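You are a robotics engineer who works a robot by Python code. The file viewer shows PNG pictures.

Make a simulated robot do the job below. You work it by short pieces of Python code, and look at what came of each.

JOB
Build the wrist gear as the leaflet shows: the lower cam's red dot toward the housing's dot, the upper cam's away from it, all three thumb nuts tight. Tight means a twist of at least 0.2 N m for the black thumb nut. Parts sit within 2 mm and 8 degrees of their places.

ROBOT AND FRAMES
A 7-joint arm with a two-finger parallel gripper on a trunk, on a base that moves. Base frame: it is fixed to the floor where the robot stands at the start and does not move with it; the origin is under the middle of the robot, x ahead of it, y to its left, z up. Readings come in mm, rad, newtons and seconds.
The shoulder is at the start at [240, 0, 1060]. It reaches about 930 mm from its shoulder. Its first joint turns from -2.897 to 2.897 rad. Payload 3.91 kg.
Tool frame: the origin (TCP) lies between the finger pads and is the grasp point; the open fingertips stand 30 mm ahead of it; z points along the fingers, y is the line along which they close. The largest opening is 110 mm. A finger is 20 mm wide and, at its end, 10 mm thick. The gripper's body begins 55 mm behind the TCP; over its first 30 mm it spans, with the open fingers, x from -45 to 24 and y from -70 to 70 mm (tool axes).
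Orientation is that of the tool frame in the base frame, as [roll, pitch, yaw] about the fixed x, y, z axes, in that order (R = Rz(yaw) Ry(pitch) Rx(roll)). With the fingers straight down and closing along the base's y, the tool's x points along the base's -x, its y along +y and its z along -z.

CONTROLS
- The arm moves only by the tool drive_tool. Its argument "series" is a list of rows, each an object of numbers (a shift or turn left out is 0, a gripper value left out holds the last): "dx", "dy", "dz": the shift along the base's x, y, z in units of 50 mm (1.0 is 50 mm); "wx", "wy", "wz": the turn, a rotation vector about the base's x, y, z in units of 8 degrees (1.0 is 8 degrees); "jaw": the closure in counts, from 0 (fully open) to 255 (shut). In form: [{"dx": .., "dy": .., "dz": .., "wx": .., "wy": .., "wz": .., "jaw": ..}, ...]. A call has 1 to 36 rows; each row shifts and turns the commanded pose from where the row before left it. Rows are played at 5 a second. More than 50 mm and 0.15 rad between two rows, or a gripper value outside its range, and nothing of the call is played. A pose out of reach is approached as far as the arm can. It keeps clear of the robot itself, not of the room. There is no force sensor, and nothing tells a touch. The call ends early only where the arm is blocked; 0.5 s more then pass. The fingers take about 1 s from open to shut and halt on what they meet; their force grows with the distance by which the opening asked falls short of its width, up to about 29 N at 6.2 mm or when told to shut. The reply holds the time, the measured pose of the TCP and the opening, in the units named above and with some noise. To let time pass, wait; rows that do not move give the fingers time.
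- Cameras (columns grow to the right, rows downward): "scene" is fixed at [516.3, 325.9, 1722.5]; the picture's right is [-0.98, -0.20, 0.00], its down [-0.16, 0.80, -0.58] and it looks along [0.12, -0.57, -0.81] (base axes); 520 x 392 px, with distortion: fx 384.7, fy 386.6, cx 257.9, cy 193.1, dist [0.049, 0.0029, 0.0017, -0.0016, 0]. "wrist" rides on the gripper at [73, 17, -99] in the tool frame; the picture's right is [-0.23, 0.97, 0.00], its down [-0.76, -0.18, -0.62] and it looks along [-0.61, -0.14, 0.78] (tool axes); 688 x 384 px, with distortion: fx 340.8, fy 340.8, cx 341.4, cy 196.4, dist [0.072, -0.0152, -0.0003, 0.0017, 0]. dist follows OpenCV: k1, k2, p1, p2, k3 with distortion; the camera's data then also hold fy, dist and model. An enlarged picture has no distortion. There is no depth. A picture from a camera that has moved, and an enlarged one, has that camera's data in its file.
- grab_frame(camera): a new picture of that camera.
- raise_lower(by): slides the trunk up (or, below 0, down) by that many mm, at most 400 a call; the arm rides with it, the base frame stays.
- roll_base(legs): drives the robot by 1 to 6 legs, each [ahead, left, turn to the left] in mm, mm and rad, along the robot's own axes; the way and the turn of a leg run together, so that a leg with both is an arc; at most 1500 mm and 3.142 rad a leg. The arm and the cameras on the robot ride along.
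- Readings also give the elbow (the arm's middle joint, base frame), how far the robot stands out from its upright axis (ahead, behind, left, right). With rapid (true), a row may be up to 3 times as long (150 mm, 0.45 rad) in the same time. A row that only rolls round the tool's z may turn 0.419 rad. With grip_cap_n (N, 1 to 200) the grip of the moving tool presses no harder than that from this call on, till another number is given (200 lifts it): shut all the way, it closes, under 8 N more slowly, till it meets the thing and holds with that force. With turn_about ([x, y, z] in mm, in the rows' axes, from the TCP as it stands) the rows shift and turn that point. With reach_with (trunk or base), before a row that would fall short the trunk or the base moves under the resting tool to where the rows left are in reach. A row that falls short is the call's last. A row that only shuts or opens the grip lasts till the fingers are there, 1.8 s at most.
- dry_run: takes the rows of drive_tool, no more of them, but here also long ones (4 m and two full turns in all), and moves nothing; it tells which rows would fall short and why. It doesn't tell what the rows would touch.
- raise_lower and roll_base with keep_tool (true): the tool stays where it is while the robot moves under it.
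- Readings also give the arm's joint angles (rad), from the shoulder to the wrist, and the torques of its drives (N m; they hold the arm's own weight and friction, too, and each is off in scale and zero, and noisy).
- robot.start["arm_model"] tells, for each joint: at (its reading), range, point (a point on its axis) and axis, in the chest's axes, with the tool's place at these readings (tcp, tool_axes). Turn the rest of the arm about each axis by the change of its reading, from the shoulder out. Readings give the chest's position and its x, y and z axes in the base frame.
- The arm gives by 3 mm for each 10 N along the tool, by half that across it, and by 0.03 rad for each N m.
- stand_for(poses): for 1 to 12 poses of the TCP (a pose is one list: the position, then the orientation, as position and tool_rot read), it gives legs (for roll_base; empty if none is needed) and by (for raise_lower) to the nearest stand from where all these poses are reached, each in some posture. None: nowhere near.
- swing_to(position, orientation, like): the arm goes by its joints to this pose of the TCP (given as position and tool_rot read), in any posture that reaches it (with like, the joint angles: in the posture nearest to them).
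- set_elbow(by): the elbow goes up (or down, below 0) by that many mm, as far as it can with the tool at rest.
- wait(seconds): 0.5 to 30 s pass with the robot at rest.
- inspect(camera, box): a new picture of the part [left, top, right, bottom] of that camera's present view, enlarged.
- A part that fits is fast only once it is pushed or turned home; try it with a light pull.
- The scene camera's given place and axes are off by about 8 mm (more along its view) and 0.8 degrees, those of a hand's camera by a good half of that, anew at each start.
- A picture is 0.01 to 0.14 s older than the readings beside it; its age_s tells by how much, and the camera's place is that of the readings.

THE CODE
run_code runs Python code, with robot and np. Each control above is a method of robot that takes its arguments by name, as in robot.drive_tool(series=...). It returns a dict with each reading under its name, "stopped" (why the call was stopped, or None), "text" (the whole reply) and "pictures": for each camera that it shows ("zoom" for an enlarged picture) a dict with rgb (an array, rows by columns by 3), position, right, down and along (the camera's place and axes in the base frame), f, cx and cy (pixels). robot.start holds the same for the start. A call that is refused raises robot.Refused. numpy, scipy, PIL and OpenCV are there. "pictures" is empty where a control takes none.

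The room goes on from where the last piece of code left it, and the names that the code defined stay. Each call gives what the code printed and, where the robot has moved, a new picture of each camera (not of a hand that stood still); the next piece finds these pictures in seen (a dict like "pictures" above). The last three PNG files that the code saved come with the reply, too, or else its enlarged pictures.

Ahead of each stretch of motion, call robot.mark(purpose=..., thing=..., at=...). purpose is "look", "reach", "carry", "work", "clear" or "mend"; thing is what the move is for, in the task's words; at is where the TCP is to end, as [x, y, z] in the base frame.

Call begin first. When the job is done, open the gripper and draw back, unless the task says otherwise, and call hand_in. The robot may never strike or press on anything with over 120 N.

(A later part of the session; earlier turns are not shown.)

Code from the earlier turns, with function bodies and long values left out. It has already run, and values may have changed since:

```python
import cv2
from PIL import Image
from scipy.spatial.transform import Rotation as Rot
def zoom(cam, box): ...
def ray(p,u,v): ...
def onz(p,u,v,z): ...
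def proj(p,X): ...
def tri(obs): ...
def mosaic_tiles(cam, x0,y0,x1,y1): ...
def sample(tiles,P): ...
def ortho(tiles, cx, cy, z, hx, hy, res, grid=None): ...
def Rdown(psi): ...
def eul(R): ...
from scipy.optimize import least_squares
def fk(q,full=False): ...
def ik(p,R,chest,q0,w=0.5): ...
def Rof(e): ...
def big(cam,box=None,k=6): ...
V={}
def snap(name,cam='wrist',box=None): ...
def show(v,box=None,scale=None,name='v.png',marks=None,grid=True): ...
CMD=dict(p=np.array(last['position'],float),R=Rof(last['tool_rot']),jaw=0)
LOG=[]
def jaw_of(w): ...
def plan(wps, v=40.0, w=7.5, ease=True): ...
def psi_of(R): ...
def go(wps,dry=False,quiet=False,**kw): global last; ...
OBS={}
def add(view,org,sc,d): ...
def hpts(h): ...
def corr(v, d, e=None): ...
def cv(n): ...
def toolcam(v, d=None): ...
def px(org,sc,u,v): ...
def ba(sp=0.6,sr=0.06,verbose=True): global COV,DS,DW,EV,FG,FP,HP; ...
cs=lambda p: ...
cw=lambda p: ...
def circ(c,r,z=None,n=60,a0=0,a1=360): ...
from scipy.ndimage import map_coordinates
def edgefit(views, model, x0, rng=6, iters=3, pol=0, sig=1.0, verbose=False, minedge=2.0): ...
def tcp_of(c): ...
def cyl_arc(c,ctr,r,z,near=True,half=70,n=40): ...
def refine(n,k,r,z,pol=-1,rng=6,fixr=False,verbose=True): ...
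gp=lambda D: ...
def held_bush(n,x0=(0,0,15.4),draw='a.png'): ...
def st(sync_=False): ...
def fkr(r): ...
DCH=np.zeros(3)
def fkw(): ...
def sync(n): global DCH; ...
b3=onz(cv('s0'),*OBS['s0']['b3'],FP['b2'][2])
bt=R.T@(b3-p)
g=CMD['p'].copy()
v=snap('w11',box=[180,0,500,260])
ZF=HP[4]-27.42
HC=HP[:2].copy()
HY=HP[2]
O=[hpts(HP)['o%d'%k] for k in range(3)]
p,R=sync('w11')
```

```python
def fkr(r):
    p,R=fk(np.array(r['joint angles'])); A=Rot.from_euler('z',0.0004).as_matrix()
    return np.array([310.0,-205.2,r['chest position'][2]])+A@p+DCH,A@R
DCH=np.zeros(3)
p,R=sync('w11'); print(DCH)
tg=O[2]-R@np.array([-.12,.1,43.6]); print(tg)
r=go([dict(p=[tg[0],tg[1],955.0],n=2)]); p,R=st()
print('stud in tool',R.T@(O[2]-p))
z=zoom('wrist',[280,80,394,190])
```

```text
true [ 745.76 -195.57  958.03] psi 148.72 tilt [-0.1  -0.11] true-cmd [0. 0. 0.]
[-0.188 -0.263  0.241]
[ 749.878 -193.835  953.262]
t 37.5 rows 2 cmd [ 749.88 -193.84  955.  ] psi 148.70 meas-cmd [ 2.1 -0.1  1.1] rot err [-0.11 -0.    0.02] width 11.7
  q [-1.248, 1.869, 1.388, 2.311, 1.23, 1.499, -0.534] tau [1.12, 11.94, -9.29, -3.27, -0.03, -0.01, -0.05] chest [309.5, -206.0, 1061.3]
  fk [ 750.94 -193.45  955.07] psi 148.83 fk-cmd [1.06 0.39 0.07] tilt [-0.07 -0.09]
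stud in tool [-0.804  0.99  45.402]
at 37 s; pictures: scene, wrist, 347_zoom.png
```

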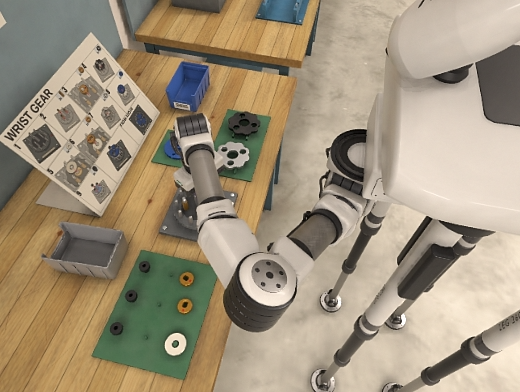

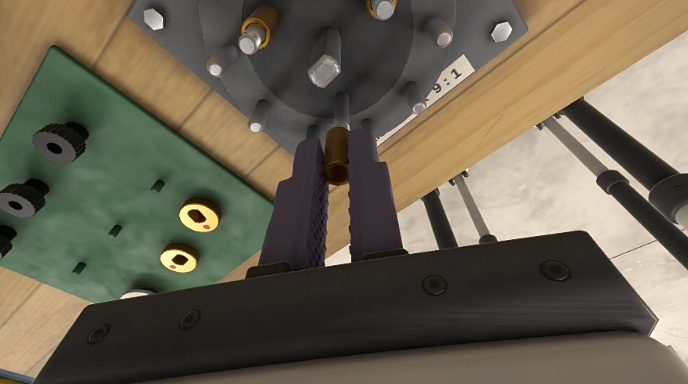

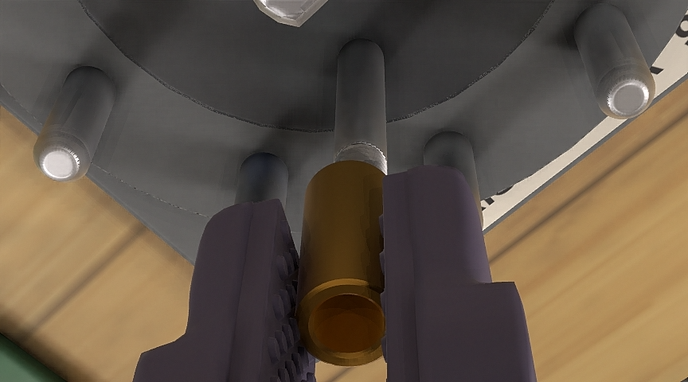

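```python
p,R=st(True)
r=go([dict(p=[tg[0]+.2,tg[1]+.1,954.2]),dict(p=[tg[0]+.2,tg[1]+.1,944],v=3.5)]); p,R=st()
if abs(p[2]-944)<1.5:
    CMD['p']=p.copy()
    r=go([dict(p=[tg[0],tg[1],937],v=8),dict(p=[tg[0],tg[1],911],v=10),dict(p=[tg[0],tg[1],ZF+43.3],v=4)]); st()
z=zoom('wrist',[280,100,394,210])
```

```text
fk [ 750.94 -193.45  955.07] psi 148.83 fk-cmd [1.06 0.39 0.07] tilt [-0.07 -0.09]
t 38.5 rows 4 cmd [ 750.08 -193.74  944.  ] psi 148.70 meas-cmd [ 1.4 -0.5  0.2] rot err [-0.09  0.25  0.19] width 11.7
  q [-1.241, 1.861, 1.415, 2.318, 1.253, 1.485, -0.543] tau [0.4, 12.01, -9.25, -3.85, 0.7, -0.13, 0.05] chest [309.3, -206.0, 1061.4]
  fk [ 751.08 -194.33  945.12] psi 148.91 fk-cmd [ 1.   -0.6   1.12] tilt [-0.02  0.01]
t 40.1 rows 7 cmd [ 749.88 -193.84  905.09] psi 148.70 meas-cmd [0.8 0.4 0.9] rot err [ 0.02 -0.15  0.07] width 11.7
  q [-1.229, 1.824, 1.518, 2.347, 1.356, 1.429, -0.565] tau [1.75, 11.23, -7.63, -2.18, 0.17, -0.17, -0.02] chest [309.3, -206.0, 1061.4]
  fk [ 750.48 -194.07  906.13] psi 148.80 fk-cmd [ 0.6  -0.23  1.05] tilt [-0.02 -0.24]
at 40 s; pictures: scene, wrist, 351_zoom.png
```

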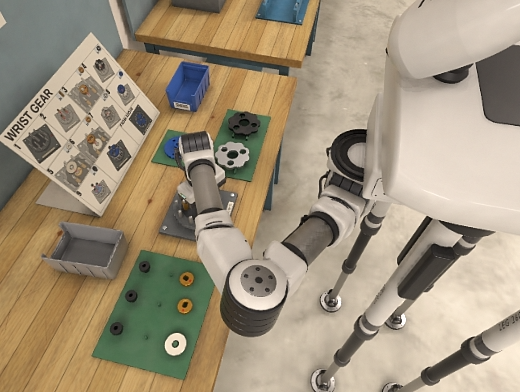

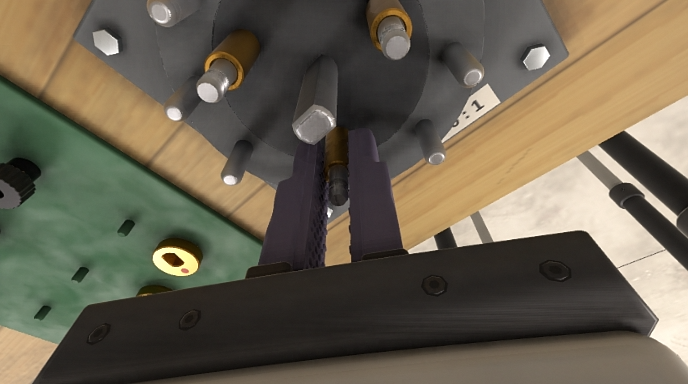

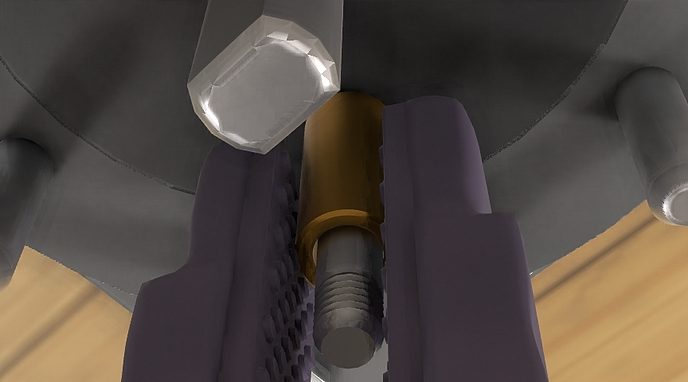

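```python
def orthov(c,ctr,z,h,res,name=None,marks=None):
    im=np.ascontiguousarray(ortho([c],ctr[0],ctr[1],z,h,h,res))
    if marks is not None:
        for m in marks:
            for P in np.asarray(m).reshape(-1,np.asarray(m).shape[-1]):
                cv2.circle(im,(int(round((ctr[1]+h-P[1])/res*8)),int(round((ctr[0]+h-P[0])/res*8))),7,(0,255,0),-1,cv2.LINE_AA,3)
    if name: Image.fromarray(im).save(name)
    return im
def rot2(a): a=np.radians(a); return np.array([[np.cos(a),-np.sin(a)],[np.sin(a),np.cos(a)]])
def place(P2,x,y,a,z): Q=np.asarray(P2)@rot2(a).T+[x,y]; return np.c_[Q,np.full(len(Q),z)]
def multifit(views,curves,x0,rng=6,iters=4,sig=1.0,minedge=1.5,verbose=True,prior=None,masks=None):
    # curves(x,i) -> list of (P, Q, pol)
    x=np.array(x0,float); G=[cv2.GaussianBlur(v['rgb'].astype(np.float32),(0,0),sig) for v in views]
    for it in range(iters):
        data=[]
        for i,v in enumerate(views):
            dd=[]
            for P,Q,pol in curves(x,i):
                a=proj(v,P); n=proj(v,Q)-a
                t=np.gradient(a,axis=0); nn=np.c_[t[:,1],-t[:,0]]; nn/=np.linalg.norm(nn,axis=1)[:,None]+1e-9; nn*=np.sign((nn*n).sum(1))[:,None]
                rr=max(2.5,rng/(1.7**it)); s=np.arange(-rr,rr+.01,.25); U=a[:,None]+s[None,:,None]*nn[:,None]
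                I=np.stack([map_coordinates(G[i][...,ch],[U[...,1],U[...,0]],order=1,mode='nearest') for ch in range(3)],-1)
                D=np.gradient(I,axis=1)*4
                E=pol(D) if callable(pol) else (np.linalg.norm(D,axis=2)/1.732 if pol==0 else pol*D.mean(2))
                E=cv2.GaussianBlur(E.astype(np.float32),(0,0),2,sigmaY=0.01)
                k=E.argmax(1); e=E.max(1); ok=(k>0)&(k<len(s)-1)&(e>minedge)&(a[:,0]>12)&(a[:,1]>12)&(a[:,0]<v['rgb'].shape[1]-12)&(a[:,1]<v['rgb'].shape[0]-12)
                if masks is not None and masks[i] is not None:
                    ok&=map_coordinates(masks[i],[a[:,1],a[:,0]],order=0,mode='nearest')==0
                dd.append((a+s[k][:,None]*nn,nn,ok))
            data.append(dd)
        def f(x):
            out=[]
            for i,v in enumerate(views):
                for (P,Q,pol),d in zip(curves(x,i),data[i]): out.append((((proj(v,P)-d[0])*d[1]).sum(1))[d[2]])
            if prior is not None: out.append(prior(x))
            return np.concatenate(out)
        r=least_squares(f,x,loss='cauchy',f_scale=max(0.8,rr/5),x_scale='jac'); x=r.x
    if verbose: print('fit',x.round(2),'n',len(r.fun),'med px %.2f'%np.median(np.abs(r.fun)))
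    return x
def seg(a,b,n=14): return np.linspace(a,b,n)
def camcurves(x,z,vis=None):
    hx,hy,a,e,ro,hw=x[:6]; C=[]
    cc=circ([e,0,0],ro)[:,:2]; c2=circ([e,0,0],ro+1)[:,:2]
    C.append((place(cc,hx,hy,a,z),place(c2,hx,hy,a,z),-1))
    for s in (1,-1):
        C.append((place(seg([-4.5,s*hw],[4.5,s*hw]),hx,hy,a,z),place(seg([-4.5,s*(hw+1)],[4.5,s*(hw+1)]),hx,hy,a,z),1))
    rh=x[6]
    for s in (0,180):
        C.append((place(circ([0,0,0],rh,0,14,s-35,s+35)[:,:2],hx,hy,a,z),place(circ([0,0,0],rh+1,0,14,s-35,s+35)[:,:2],hx,hy,a,z),1))
    C.append((place(circ([x[7],0,0],3,0,30)[:,:2],hx,hy,a,z),place(circ([x[7],0,0],4,0,30)[:,:2],hx,hy,a,z),gp))
    return C
ZC=FP['dA'][2]
vs=[cv('w4'),cv('w6')]
cA=onz(vs[0],*px((0,0),.7866,1089,222),ZC); cB=onz(vs[0],*px((0,0),.7866,1289,622),ZC)
CAM={}
for k,c0 in (('dA',cA),('dB',cB)):
    d=FP[k]-c0; a=np.degrees(np.arctan2(d[1],d[0]))
    CAM[k]=multifit(vs,lambda x,i:camcurves(x,ZC),[c0[0],c0[1],a,3,16.3,6,8,np.linalg.norm(d)],rng=8)
ims=[orthov(vs[0],CAM[k],ZC,22,.06,marks=[c[0] for c in camcurves(CAM[k],ZC)]) for k in CAM]
Image.fromarray(np.hstack(ims)).save('a.png')
zs=HP[7]
ims=[orthov(cv(n),HC,zs-2.5,12,.04,marks=[place(seg([-5,s*5],[5,s*5]),HC[0],HC[1],HY,0) for s in (1,-1)]+[circ(HC,7,0,40)]) for n in ('w3','w9','w11')]
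Image.fromarray(np.hstack(ims)).save('b.png')
```

```text
fit [753.53 -19.33 158.34   2.99  16.11   6.15   8.15  13.82] n 292 med px 0.25
fit [734.4   42.58  91.31   2.99  16.15   6.16   8.15  13.98] n 287 med px 0.25
at 40 s; pictures: a.png, b.png
```

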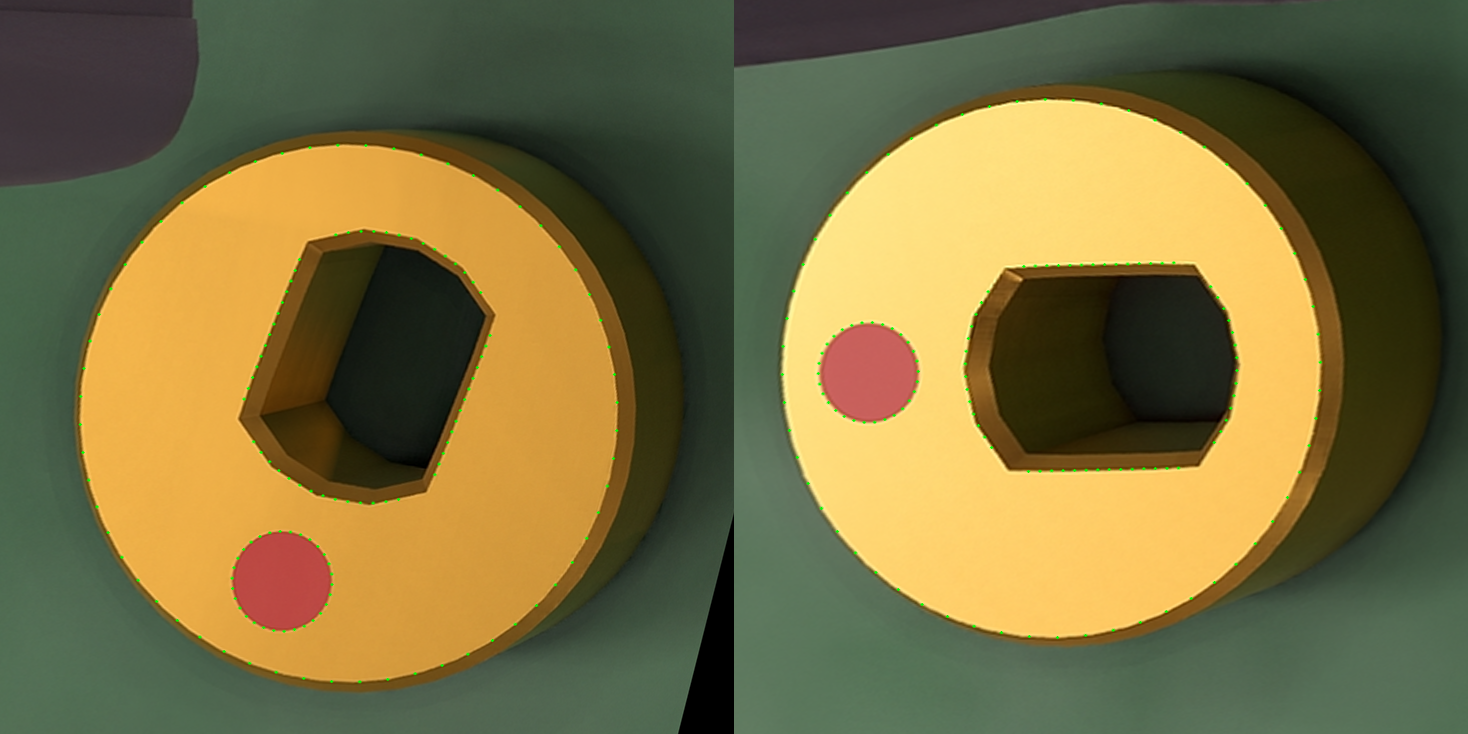

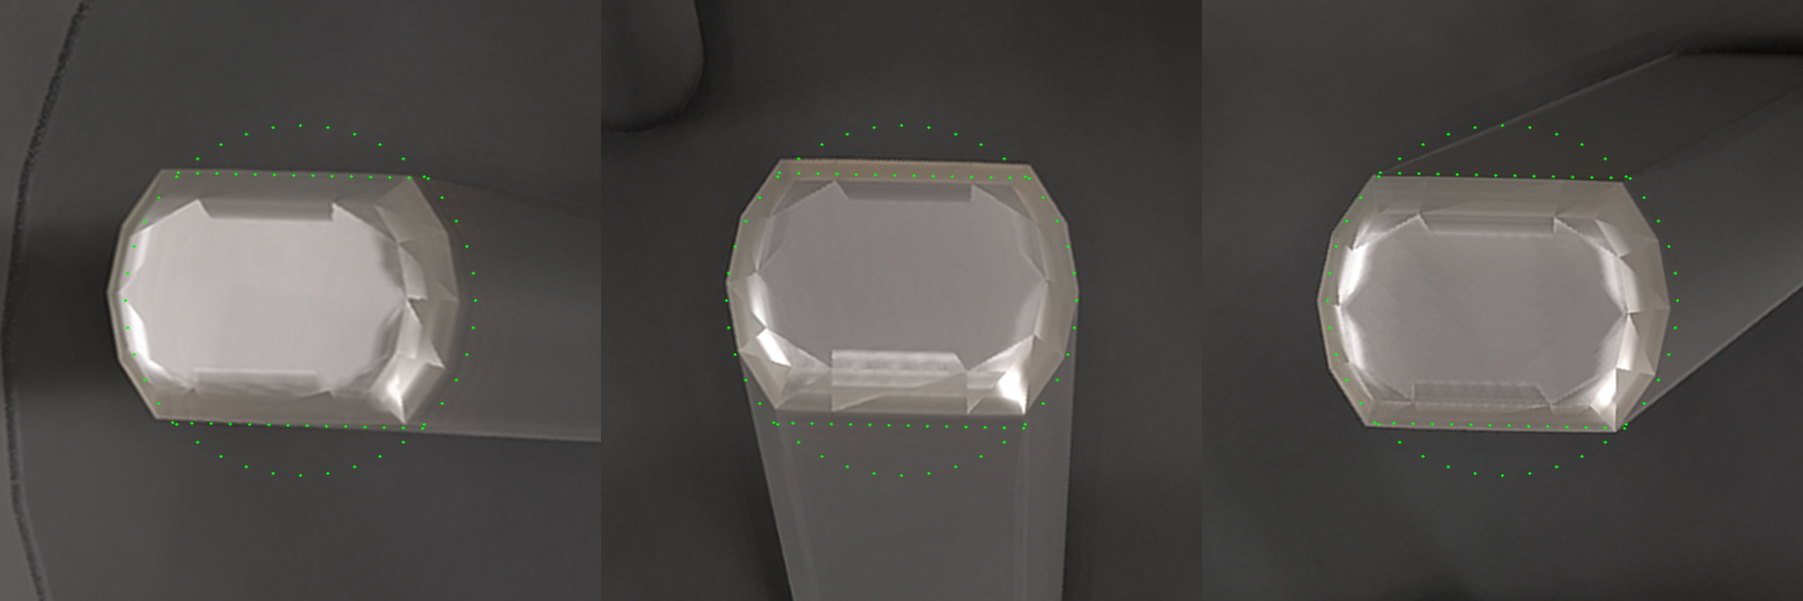

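```python
ZM=826.3
p,R=st(True)
robot.mark(purpose='clear', thing='third brass bush', at=[p[0],p[1],956])
r=go([dict(open=24),dict(p=[p[0],p[1],925],v=20),dict(p=[p[0],p[1],954])],quiet=True)
a=CAM['dA'][2]; g=np.r_[CAM['dA'][:2]+4.5*np.array([np.cos(np.radians(a)),np.sin(np.radians(a))]),ZM+31.5]; print(g,a)
robot.mark(purpose='reach', thing='lower cam', at=g.tolist())
r=go([dict(p=[p[0],-130,955],psi=153,open=48),dict(p=[g[0],g[1]-12,905],psi=a),dict(p=[g[0],g[1],885]),dict(p=[g[0],g[1],864],v=12)]); p,R=st()
v=snap('w12',box=[220,50,460,230]); show(v,name='b.png')
def camfit_tool(n,x0,z,draw='a.png',rng=14):
    t=toolcam(V[n]); G=[2.99,16.15,6.16,8.15,14.0]
    def cur(x,i): return [(P*[1,-1,1],Q*[1,-1,1],pol) for P,Q,pol in camcurves(np.r_[x[0],-x[1],x[2],G],x[3])]
    x=multifit([t],cur,list(x0)+[z],rng=rng,iters=5,prior=lambda x:np.array([(x[3]-z)/1.0]),masks=[fingermask(V[n])])
    if draw:
        u=proj(t,[x[0],x[1],z]); show(V[n],[u[0]-380,u[1]-300,u[0]+380,u[1]+350],scale=1.5,name=draw,marks=[proj(t,c[0]) for c in cur(x,0)])
    return x
def fingermask(v):
    im=cv2.GaussianBlur(v['rgb'],(0,0),2).astype(np.float32); R_,G_,B_=im[...,0],im[...,1],im[...,2]
    m=((B_>G_*1.08)&(R_>G_*1.05)&(R_<B_*1.25)).astype(np.uint8)
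    m=cv2.morphologyEx(m,cv2.MORPH_OPEN,np.ones((9,9),np.uint8))
    return cv2.dilate(m,np.ones((17,17),np.uint8))
h=R.T@(np.r_[CAM['dA'][:2],ZC]-p); print('expected',h)
x=camfit_tool('w12',[h[0],h[1],180+a-psi_of(R)],h[2])
```

```text
fk [ 750.48 -194.07  906.13] psi 148.80 fk-cmd [ 0.6  -0.23  1.05] tilt [-0.02 -0.24]
[749.35  -17.666 857.8  ] 158.34011773492537
t 43.7 rows 8 cmd [749.35 -17.67 864.  ] psi 158.34 meas-cmd [ 0.3 -0.1 -2.7] rot err [-0.02  0.19  0.17] width 47.7
  q [-1.604, 1.702, 1.623, 2.204, 1.492, 1.454, -0.22] tau [1.09, 13.63, -10.26, -1.53, -0.13, 0.05, -0.03] chest [309.4, -206.0, 1061.0]
  fk [748.69 -17.88 861.28] psi 158.73 fk-cmd [-0.66 -0.22 -2.72] tilt [-0.07  0.23]
b.png origin 0 0 scale 1.028
expected [ 5.112 -0.475 24.6  ]
fit [  5.23   0.39 179.95  26.01] n 143 med px 0.26
a.png origin 316 283 scale 1.5
at 44 s; pictures: scene, wrist, b.png, a.png
```

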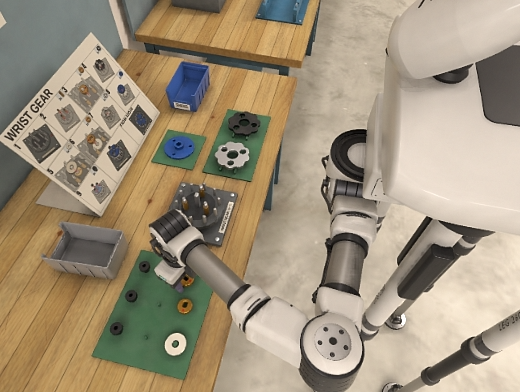

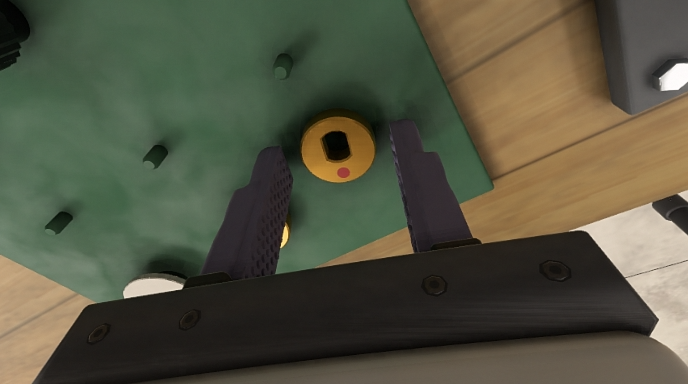

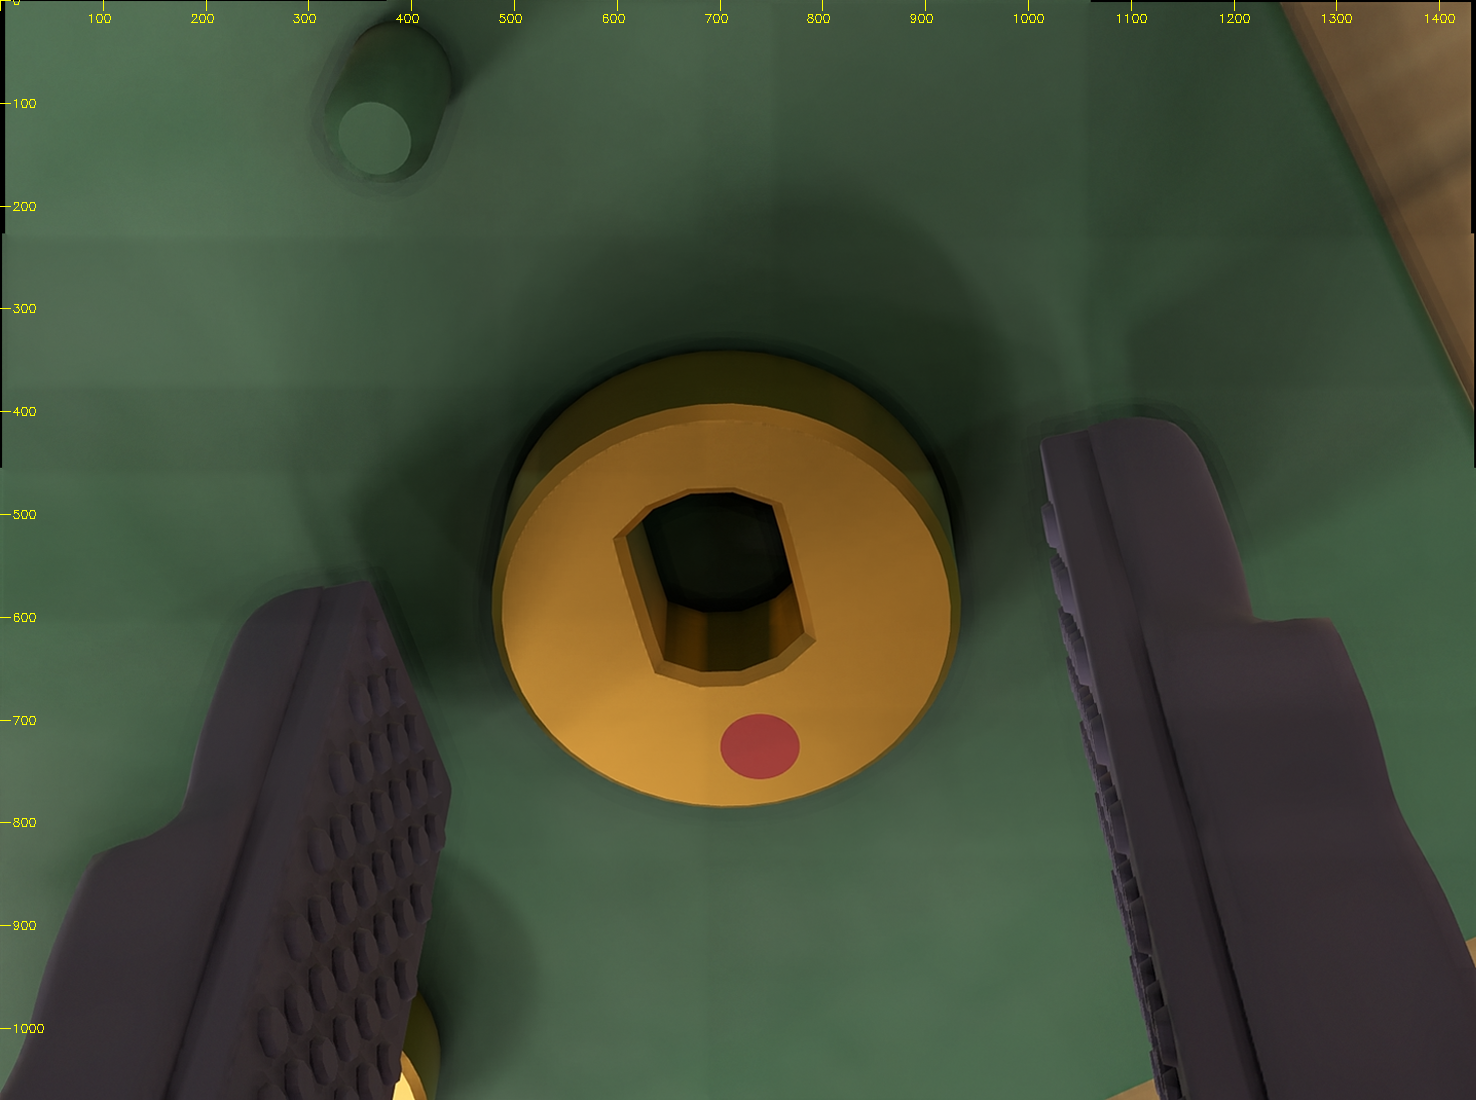

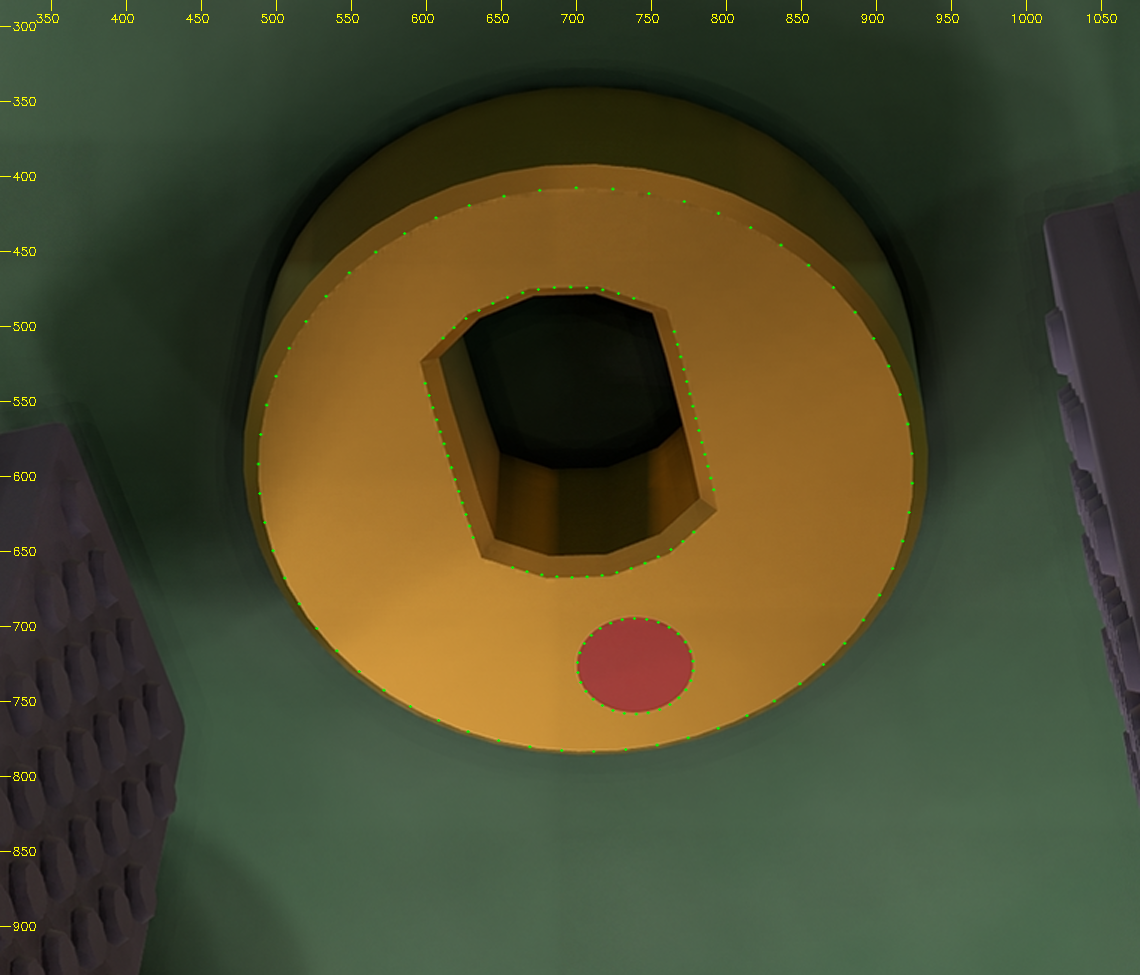

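```python
p,R=st(True)
g=p+R@np.array([0.3,0.3,0]); g[2]=858.0
r=go([dict(p=g),dict(open=0)]); p,R=st(True)
v=snap('w13',box=[280,80,394,200])
h=R.T@(np.r_[CAM['dA'][:2],ZC]-p); print('expected',h)
xc=camfit_tool('w13',[5,0,180],h[2]+.7)
psi_t=(HY%360)-(xc[2]-180); Rt=Rdown(psi_t)
tg=np.r_[HC,HP[7]]-Rt@np.array([xc[0],xc[1],xc[3]+10.2]); print(psi_t,tg)
g=CMD['p'].copy()
wps=[dict(p=g+[0,0,12],v=12),dict(p=[752,-45,925],psi=180,w=8),dict(p=[768,-140,963],psi=235,w=8),dict(p=[tg[0],tg[1],964],psi=psi_t,w=8),dict(p=[tg[0],tg[1],tg[2]+5],v=8)]
go(wps,dry=True)
```

```text
fk [748.69 -17.88 861.28] psi 158.73 fk-cmd [-0.66 -0.22 -2.72] tilt [-0.07  0.23]
t 45.0 rows 2 cmd [748.87 -18.27 858.  ] psi 158.34 meas-cmd [0.4 0.4 1.2] rot err [-0.02  0.19  0.17] width 33.0
  q [-1.602, 1.698, 1.63, 2.203, 1.499, 1.45, -0.222] tau [1.34, 13.62, -10.15, -1.39, -0.08, 0.03, 0.01] chest [309.4, -206.0, 1061.0]
  fk [749.2  -18.05 858.2 ] psi 158.79 fk-cmd [0.34 0.22 0.2 ] tilt [-0.11  0.2 ]
expected [ 4.55  -0.445 21.528]
fit [  4.81  -0.53 182.48  22.2 ] n 65 med px 0.26
a.png origin 0 132 scale 1.5
266.21839848609443 [ 778.168 -215.903  945.121]
17 every row is in reach
at 45 s; pictures: scene, wrist, a.png
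```

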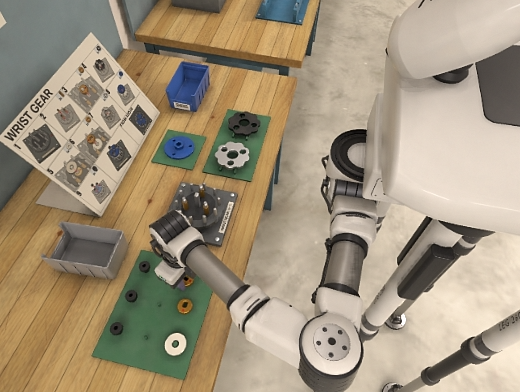

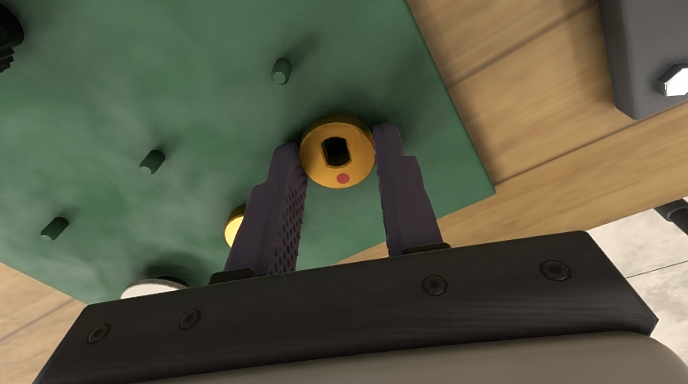

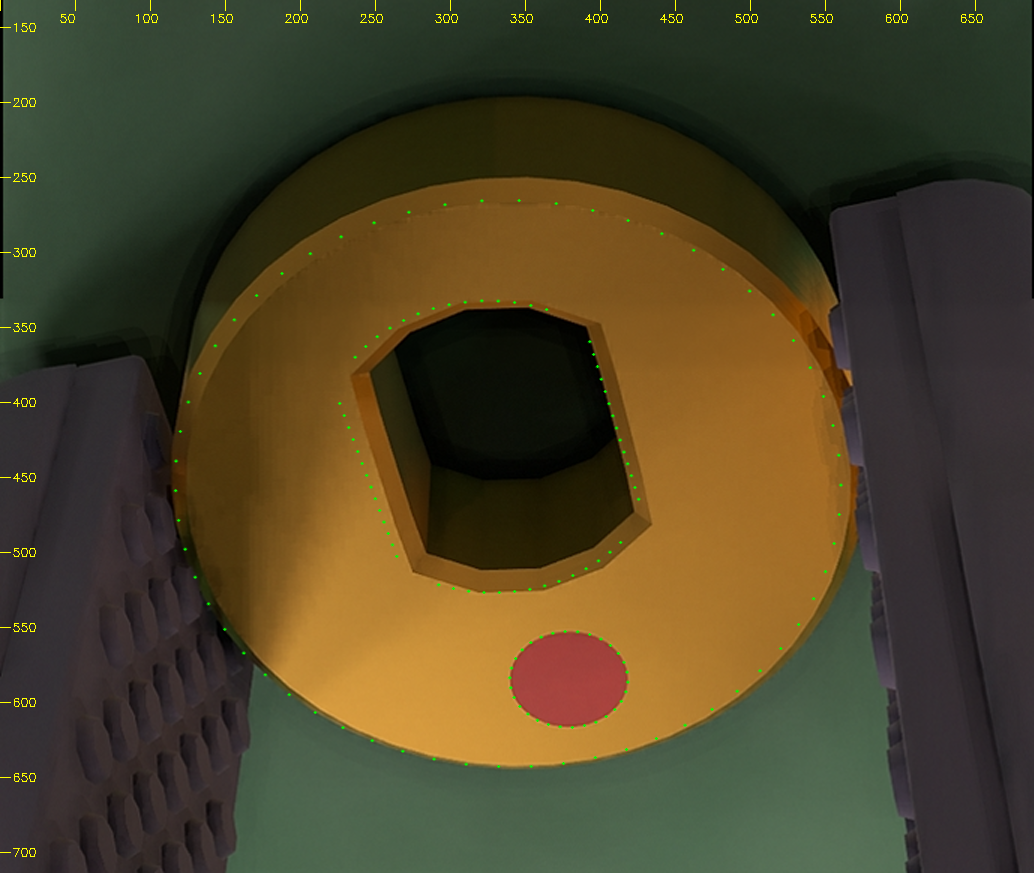

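```python
xc=camfit_tool('w13',[4.8,0.1,180],22.3,rng=4)
psi_t=(HY%360)-(xc[2]-180); Rt=Rdown(psi_t)
tg=np.r_[HC,HP[7]]-Rt@np.array([xc[0],xc[1],xc[3]+10.2]); print(psi_t,tg)
assert abs(xc[2]-180)<1.2
robot.mark(purpose='carry', thing='lower cam', at=[tg[0],tg[1],ZF+32.3])
wps=[dict(p=g+[0,0,12],v=12),dict(p=[752,-45,925],psi=180,w=8),dict(p=[768,-140,963],psi=235,w=8),dict(p=[tg[0],tg[1],964],psi=psi_t,w=8),dict(p=[tg[0],tg[1],tg[2]+6],v=8)]
r=go(wps); p,R=st()
v=snap('w14',box=[180,0,500,260]); show(v,name='b.png')
```

```text
fit [  4.54   0.02 180.    22.49] n 133 med px 0.47
a.png origin 0 133 scale 1.5
268.6948170240411 [ 777.825 -215.601  945.409]
t 49.1 rows 18 cmd [ 777.82 -215.6   951.41] psi -91.31 meas-cmd [ 0.2  0.5 -0. ] rot err [ 0.23 -0.15 -0.17] width 33.0
  q [-1.141, 1.929, 1.449, 2.224, 1.216, 1.452, -2.632] tau [1.29, 12.67, -9.65, -3.53, -0.05, 0.06, 0.06] chest [309.3, -204.9, 1059.7]
  fk [ 778.99 -215.15  953.25] psi -91.23 fk-cmd [1.17 0.45 1.84] tilt [ 0.3  -0.04]
b.png origin 0 0 scale 0.7157
at 49 s; pictures: scene, wrist, a.png, b.png
```

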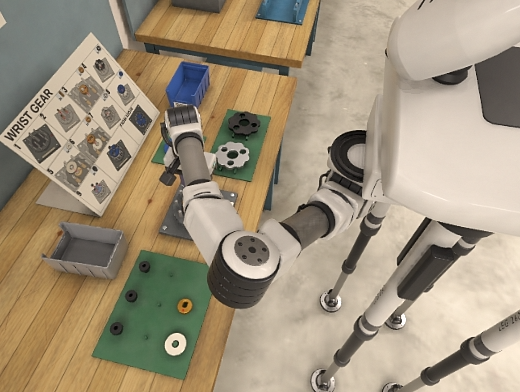

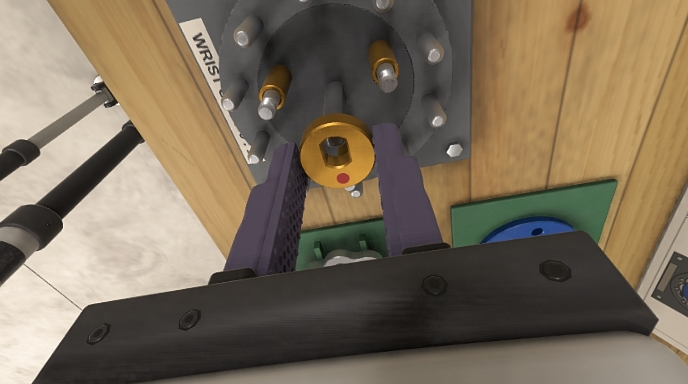

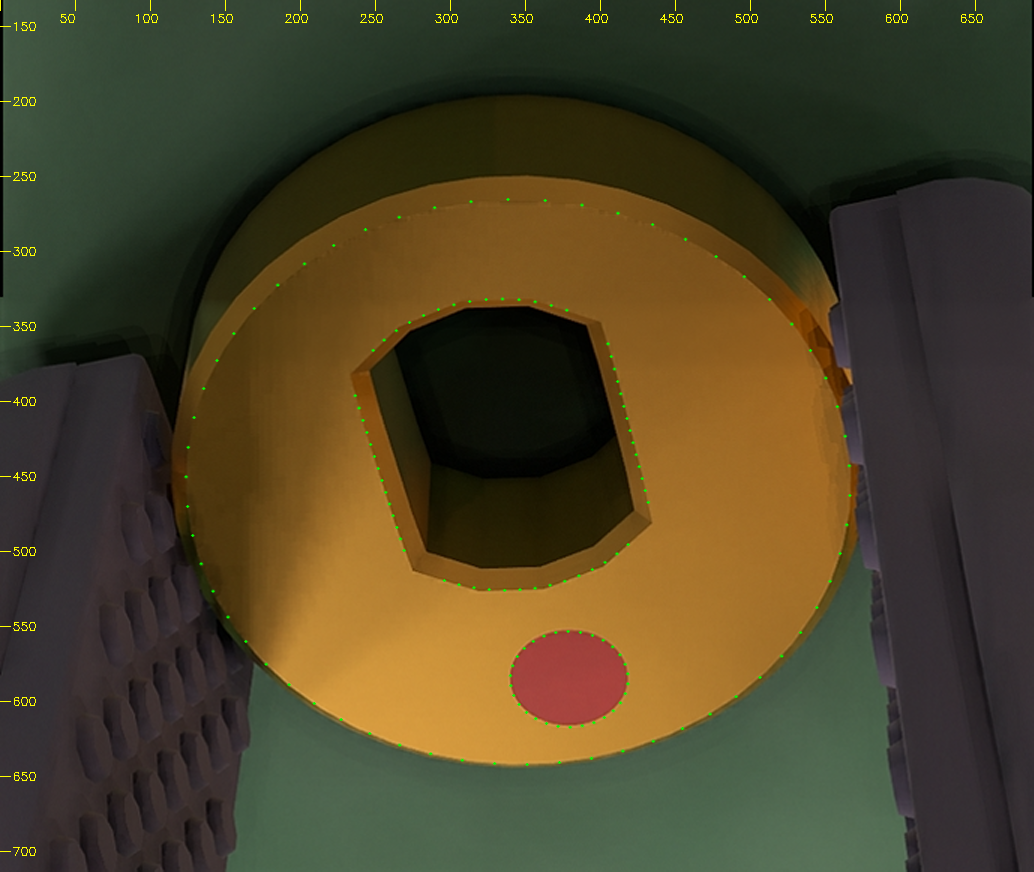

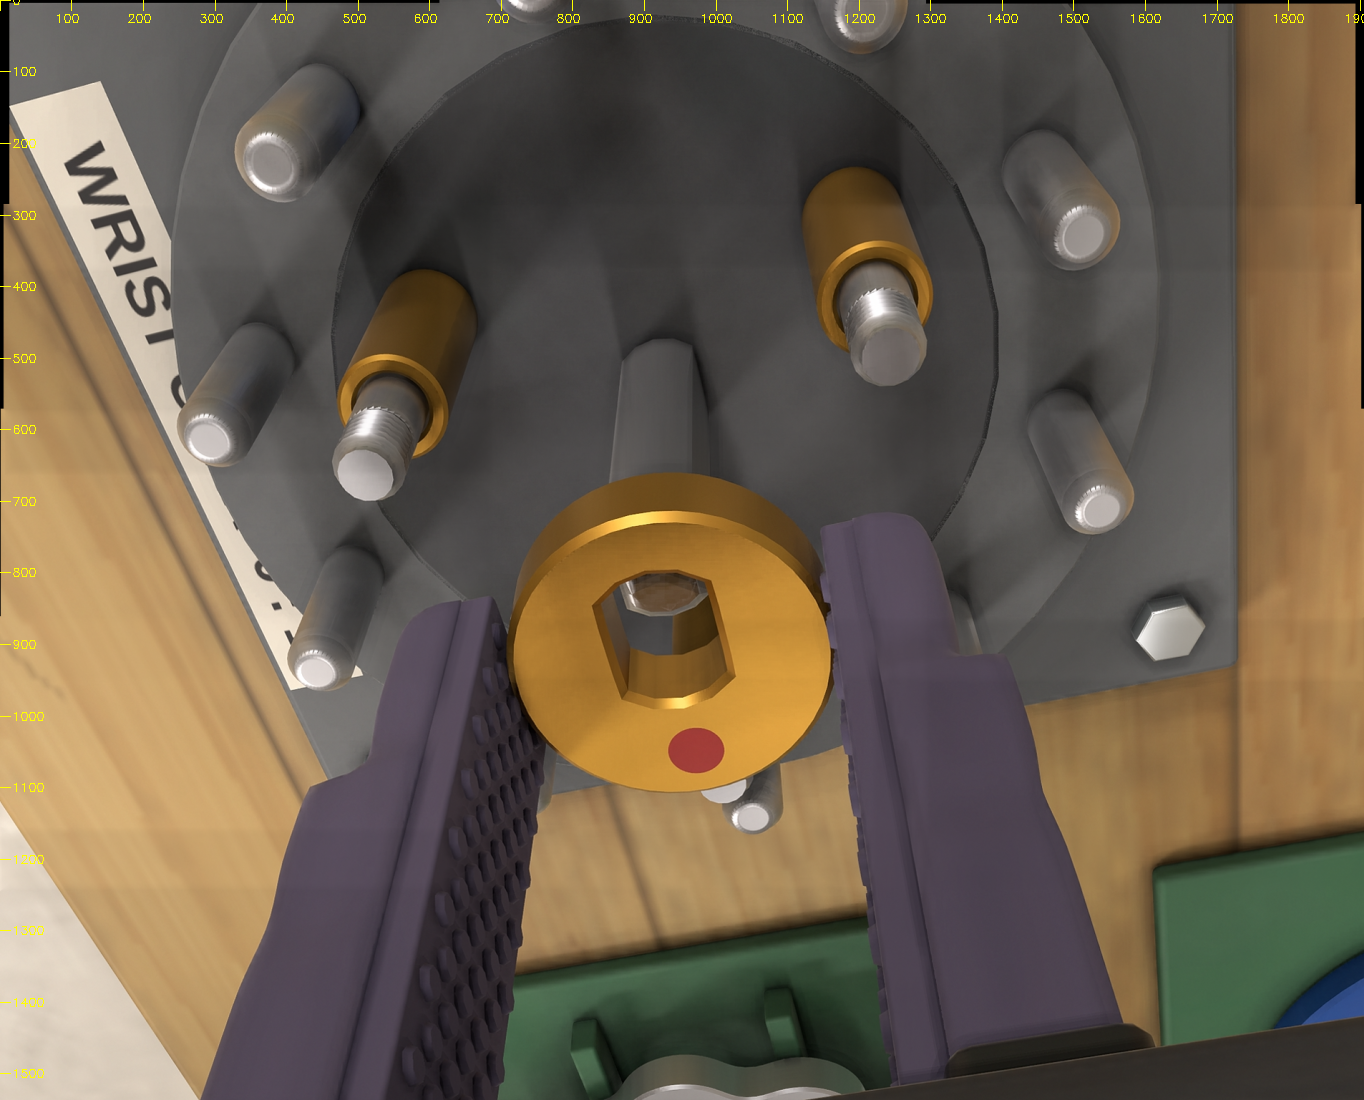

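```python
add('w14',(0,0),0.7157,dict(r0=(753,817),r9=(316,671),r8=(209,439),r7=(269,162),r2=(1100,509),r3=(1083,236),o1=(890,355),o2=(364,475),bpm=(1170,629),l3=(100,81),l0=(290,689),l1=(363,675)))
def upd():
    global ZF,HC,HY,O
    ZF=HP[4]-27.42; HC=HP[:2].copy(); HY=HP[2]; O=[hpts(HP)['o%d'%k] for k in range(3)]
ba(); upd()
print('fk',fkw()[0]); p,R=sync('w14'); print('shaft in tool',R.T@(np.r_[HC,HP[7]]-p))
xc=camfit_tool('w14',xc[:3],xc[3],rng=4)
c=cv('w14')
show(V['w14'],[200,0,1750,1250],name='b.png',marks=[proj(c,circ(HC,45.4,ZF,120)),proj(c,circ(O[1],6.5,ZF+30.5,30)),proj(c,circ(O[2],6.5,ZF+30.5,30)),proj(c,circ(HC,7,ZF,30)),proj(c,circ(HC,7,HP[7]-1.3,30))])
```

```text
w3 rms px 1.47 worst sh 4.1 [ 0.27  1.58  0.04 -0.03  0.   -0.08]
w2 rms px 0.61 worst o0 1.4 [ 0.33  0.51 -1.51  0.05  0.02 -0.04]
s0 rms px 0.38 worst o0 1.0 
w1 rms px 0.62 worst r0 1.6 [-0.06 -0.31  0.06 -0.03 -0.03  0.01]
w4 rms px 0.20 worst dB 0.5 [ 0.02  0.62  0.22  0.03  0.01 -0.02]
w5 rms px 0.10 worst dA 0.1 [ 0.07  0.04 -0.01 -0.   -0.01 -0.01]
w6 rms px 0.11 worst dA 0.2 [ 0.34 -0.25 -0.27 -0.02 -0.02  0.01]
w7 rms px 1.10 worst r2 2.5 [ 0.01 -1.32 -0.01  0.03  0.13  0.04]
w9 rms px 2.57 worst r6 5.7 [-1.34 -0.17  0.47 -0.08  0.02 -0.01]
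w11 rms px 1.05 worst sh 2.6 [-0.59 -0.44  0.24 -0.    0.01 -0.  ]
w14 rms px 128.05 worst r7 384.7 [ 0.59 -0.07  0.37 -0.    0.05  0.14]
finger w3 10 -1 [-0.8  0.5]
finger w3 -10 -1 [-0.  -1.2]
finger w3 10 1 [-0.2 -0.8]
finger w4 10 -1 [ 0.4 -0.4]
finger w4 -10 -1 [0.3 1.9]
finger w4 10 1 [-0.4 -0.2]
{'x': 777.82, 'y': -211.09, 'yaw': -91.32, 'Rr': 54.99, 'zr': 889.17, 'Ro': 32.97, 'zo': 909.69, 'zs': 912.71, 'b': 71.92, 'zb': 837.16, 'zl': 834.27, 'la': 82.84, 'lb': 68.92, 'lc': 49.92, 'oyaw': 0.01}
sd [0.24 0.27 0.07 0.04 0.47 0.04 0.47 0.48 0.07 0.5  0.5  0.09 0.08 0.05 0.06]
DW [ 1.617 -2.351 -8.497 -0.233 -0.211 -0.01 ] [0.15 0.16 0.42 0.04 0.05 0.06]
DS [-3.644  1.407  7.079  0.488  0.69  -0.997] FG [0.77 9.62]
{'b1': [792.0, -20.9, 857.1], 'b2': [793.7, 54.1, 857.2], 'dA': [740.6, -14.2, 836.7], 'dB': [734.0, 56.5, 836.7], 'n1': [856.8, -22.5, 851.1]}
fk [ 778.99  -215.152  953.251]
true [ 778.99 -215.16  952.49] psi -91.35 tilt [0.16 0.05] true-cmd [1.17 0.44 1.08]
shaft in tool [ 3.936 -1.229 39.787]
fit [  4.59   0.04 180.02  22.47] n 125 med px 0.49
a.png origin 548 595 scale 1.5
b.png origin 200 0 scale 0.88
at 49 s; pictures: a.png, b.png
```

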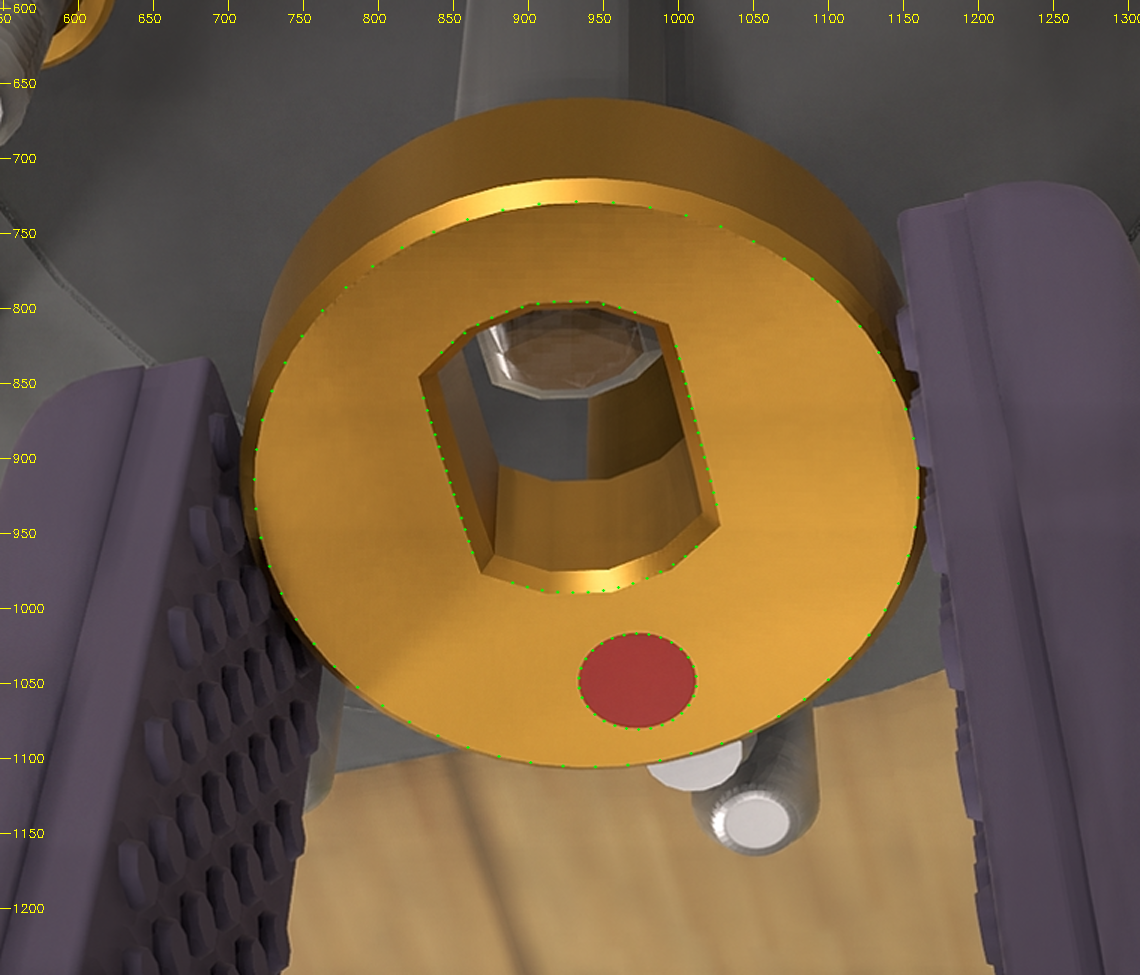

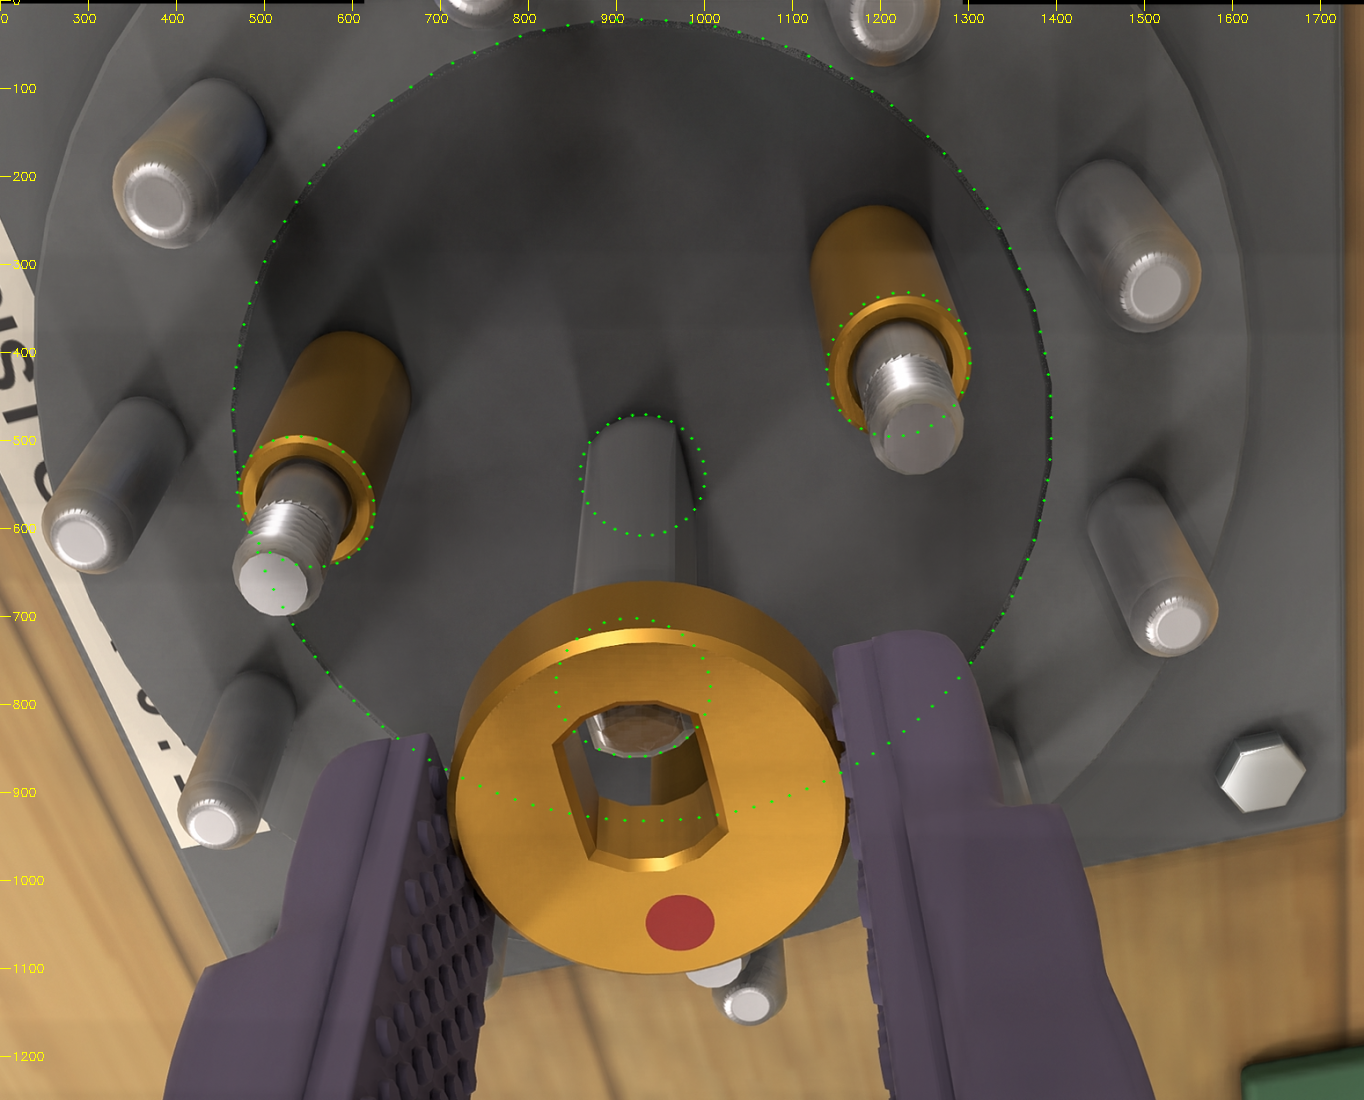

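```python
o=OBS['w14']; o['r6'],o['r7'],o['r8']=o['r7'],o['r8'],o['r9']; del o['r9']
ba(verbose=False); upd(); p,R=sync('w14'); print('shaft in tool',R.T@(np.r_[HC,HP[7]]-p))
tg=np.r_[HC,HP[7]]-R@np.array([xc[0],xc[1],32.5]); print(tg)
t2=p+(tg-p)*0.8
r=go([dict(p=[t2[0],t2[1],949.5]),dict(p=[t2[0],t2[1],938],v=3.5)]); p,R=st()
z=zoom('wrist',[280,90,394,200])
if abs(p[2]-938)<1.5:
    CMD['p']=p.copy()
    r=go([dict(p=[tg[0],tg[1],931],v=8),dict(p=[tg[0],tg[1],901],v=10),dict(p=[tg[0],tg[1],ZF+32.0],v=4)]); st()
z=zoom('wrist',[260,80,420,220])
```

```text
true [ 778.95 -215.18  952.21] psi -91.43 tilt [0.14 0.01] true-cmd [-0.04 -0.01 -0.28]
shaft in tool [ 3.975 -1.216 39.451]
[ 777.679 -215.742  945.258]
t 50.6 rows 5 cmd [ 777.93 -215.63  938.  ] psi -91.31 meas-cmd [0.3 0.2 0.4] rot err [ 0.23 -0.15 -0.17] width 33.0
  q [-1.138, 1.916, 1.48, 2.239, 1.246, 1.429, -2.642] tau [0.93, 12.42, -9.73, -3.18, -0.06, 0.02, 0.03] chest [309.4, -204.9, 1059.7]
  fk [ 777.82 -215.53  938.59] psi -91.26 fk-cmd [-0.11  0.1   0.59] tilt [ 0.15 -0.11]
t 52.2 rows 6 cmd [ 777.68 -215.74  893.85] psi -91.31 meas-cmd [0.2 1.3 0.1] rot err [ 0.22 -0.21 -0.  ] width 33.0
  q [-1.115, 1.876, 1.592, 2.265, 1.353, 1.361, -2.674] tau [1.69, 11.81, -7.65, -1.4, -0.79, 0.35, 0.04] chest [309.3, -204.9, 1059.8]
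  fk [ 778.1  -215.84  894.35] psi -91.19 fk-cmd [ 0.42 -0.1   0.5 ] tilt [ 0.15 -0.36]
at 52 s; pictures: scene, wrist, 391_zoom.png, 393_zoom.png
```

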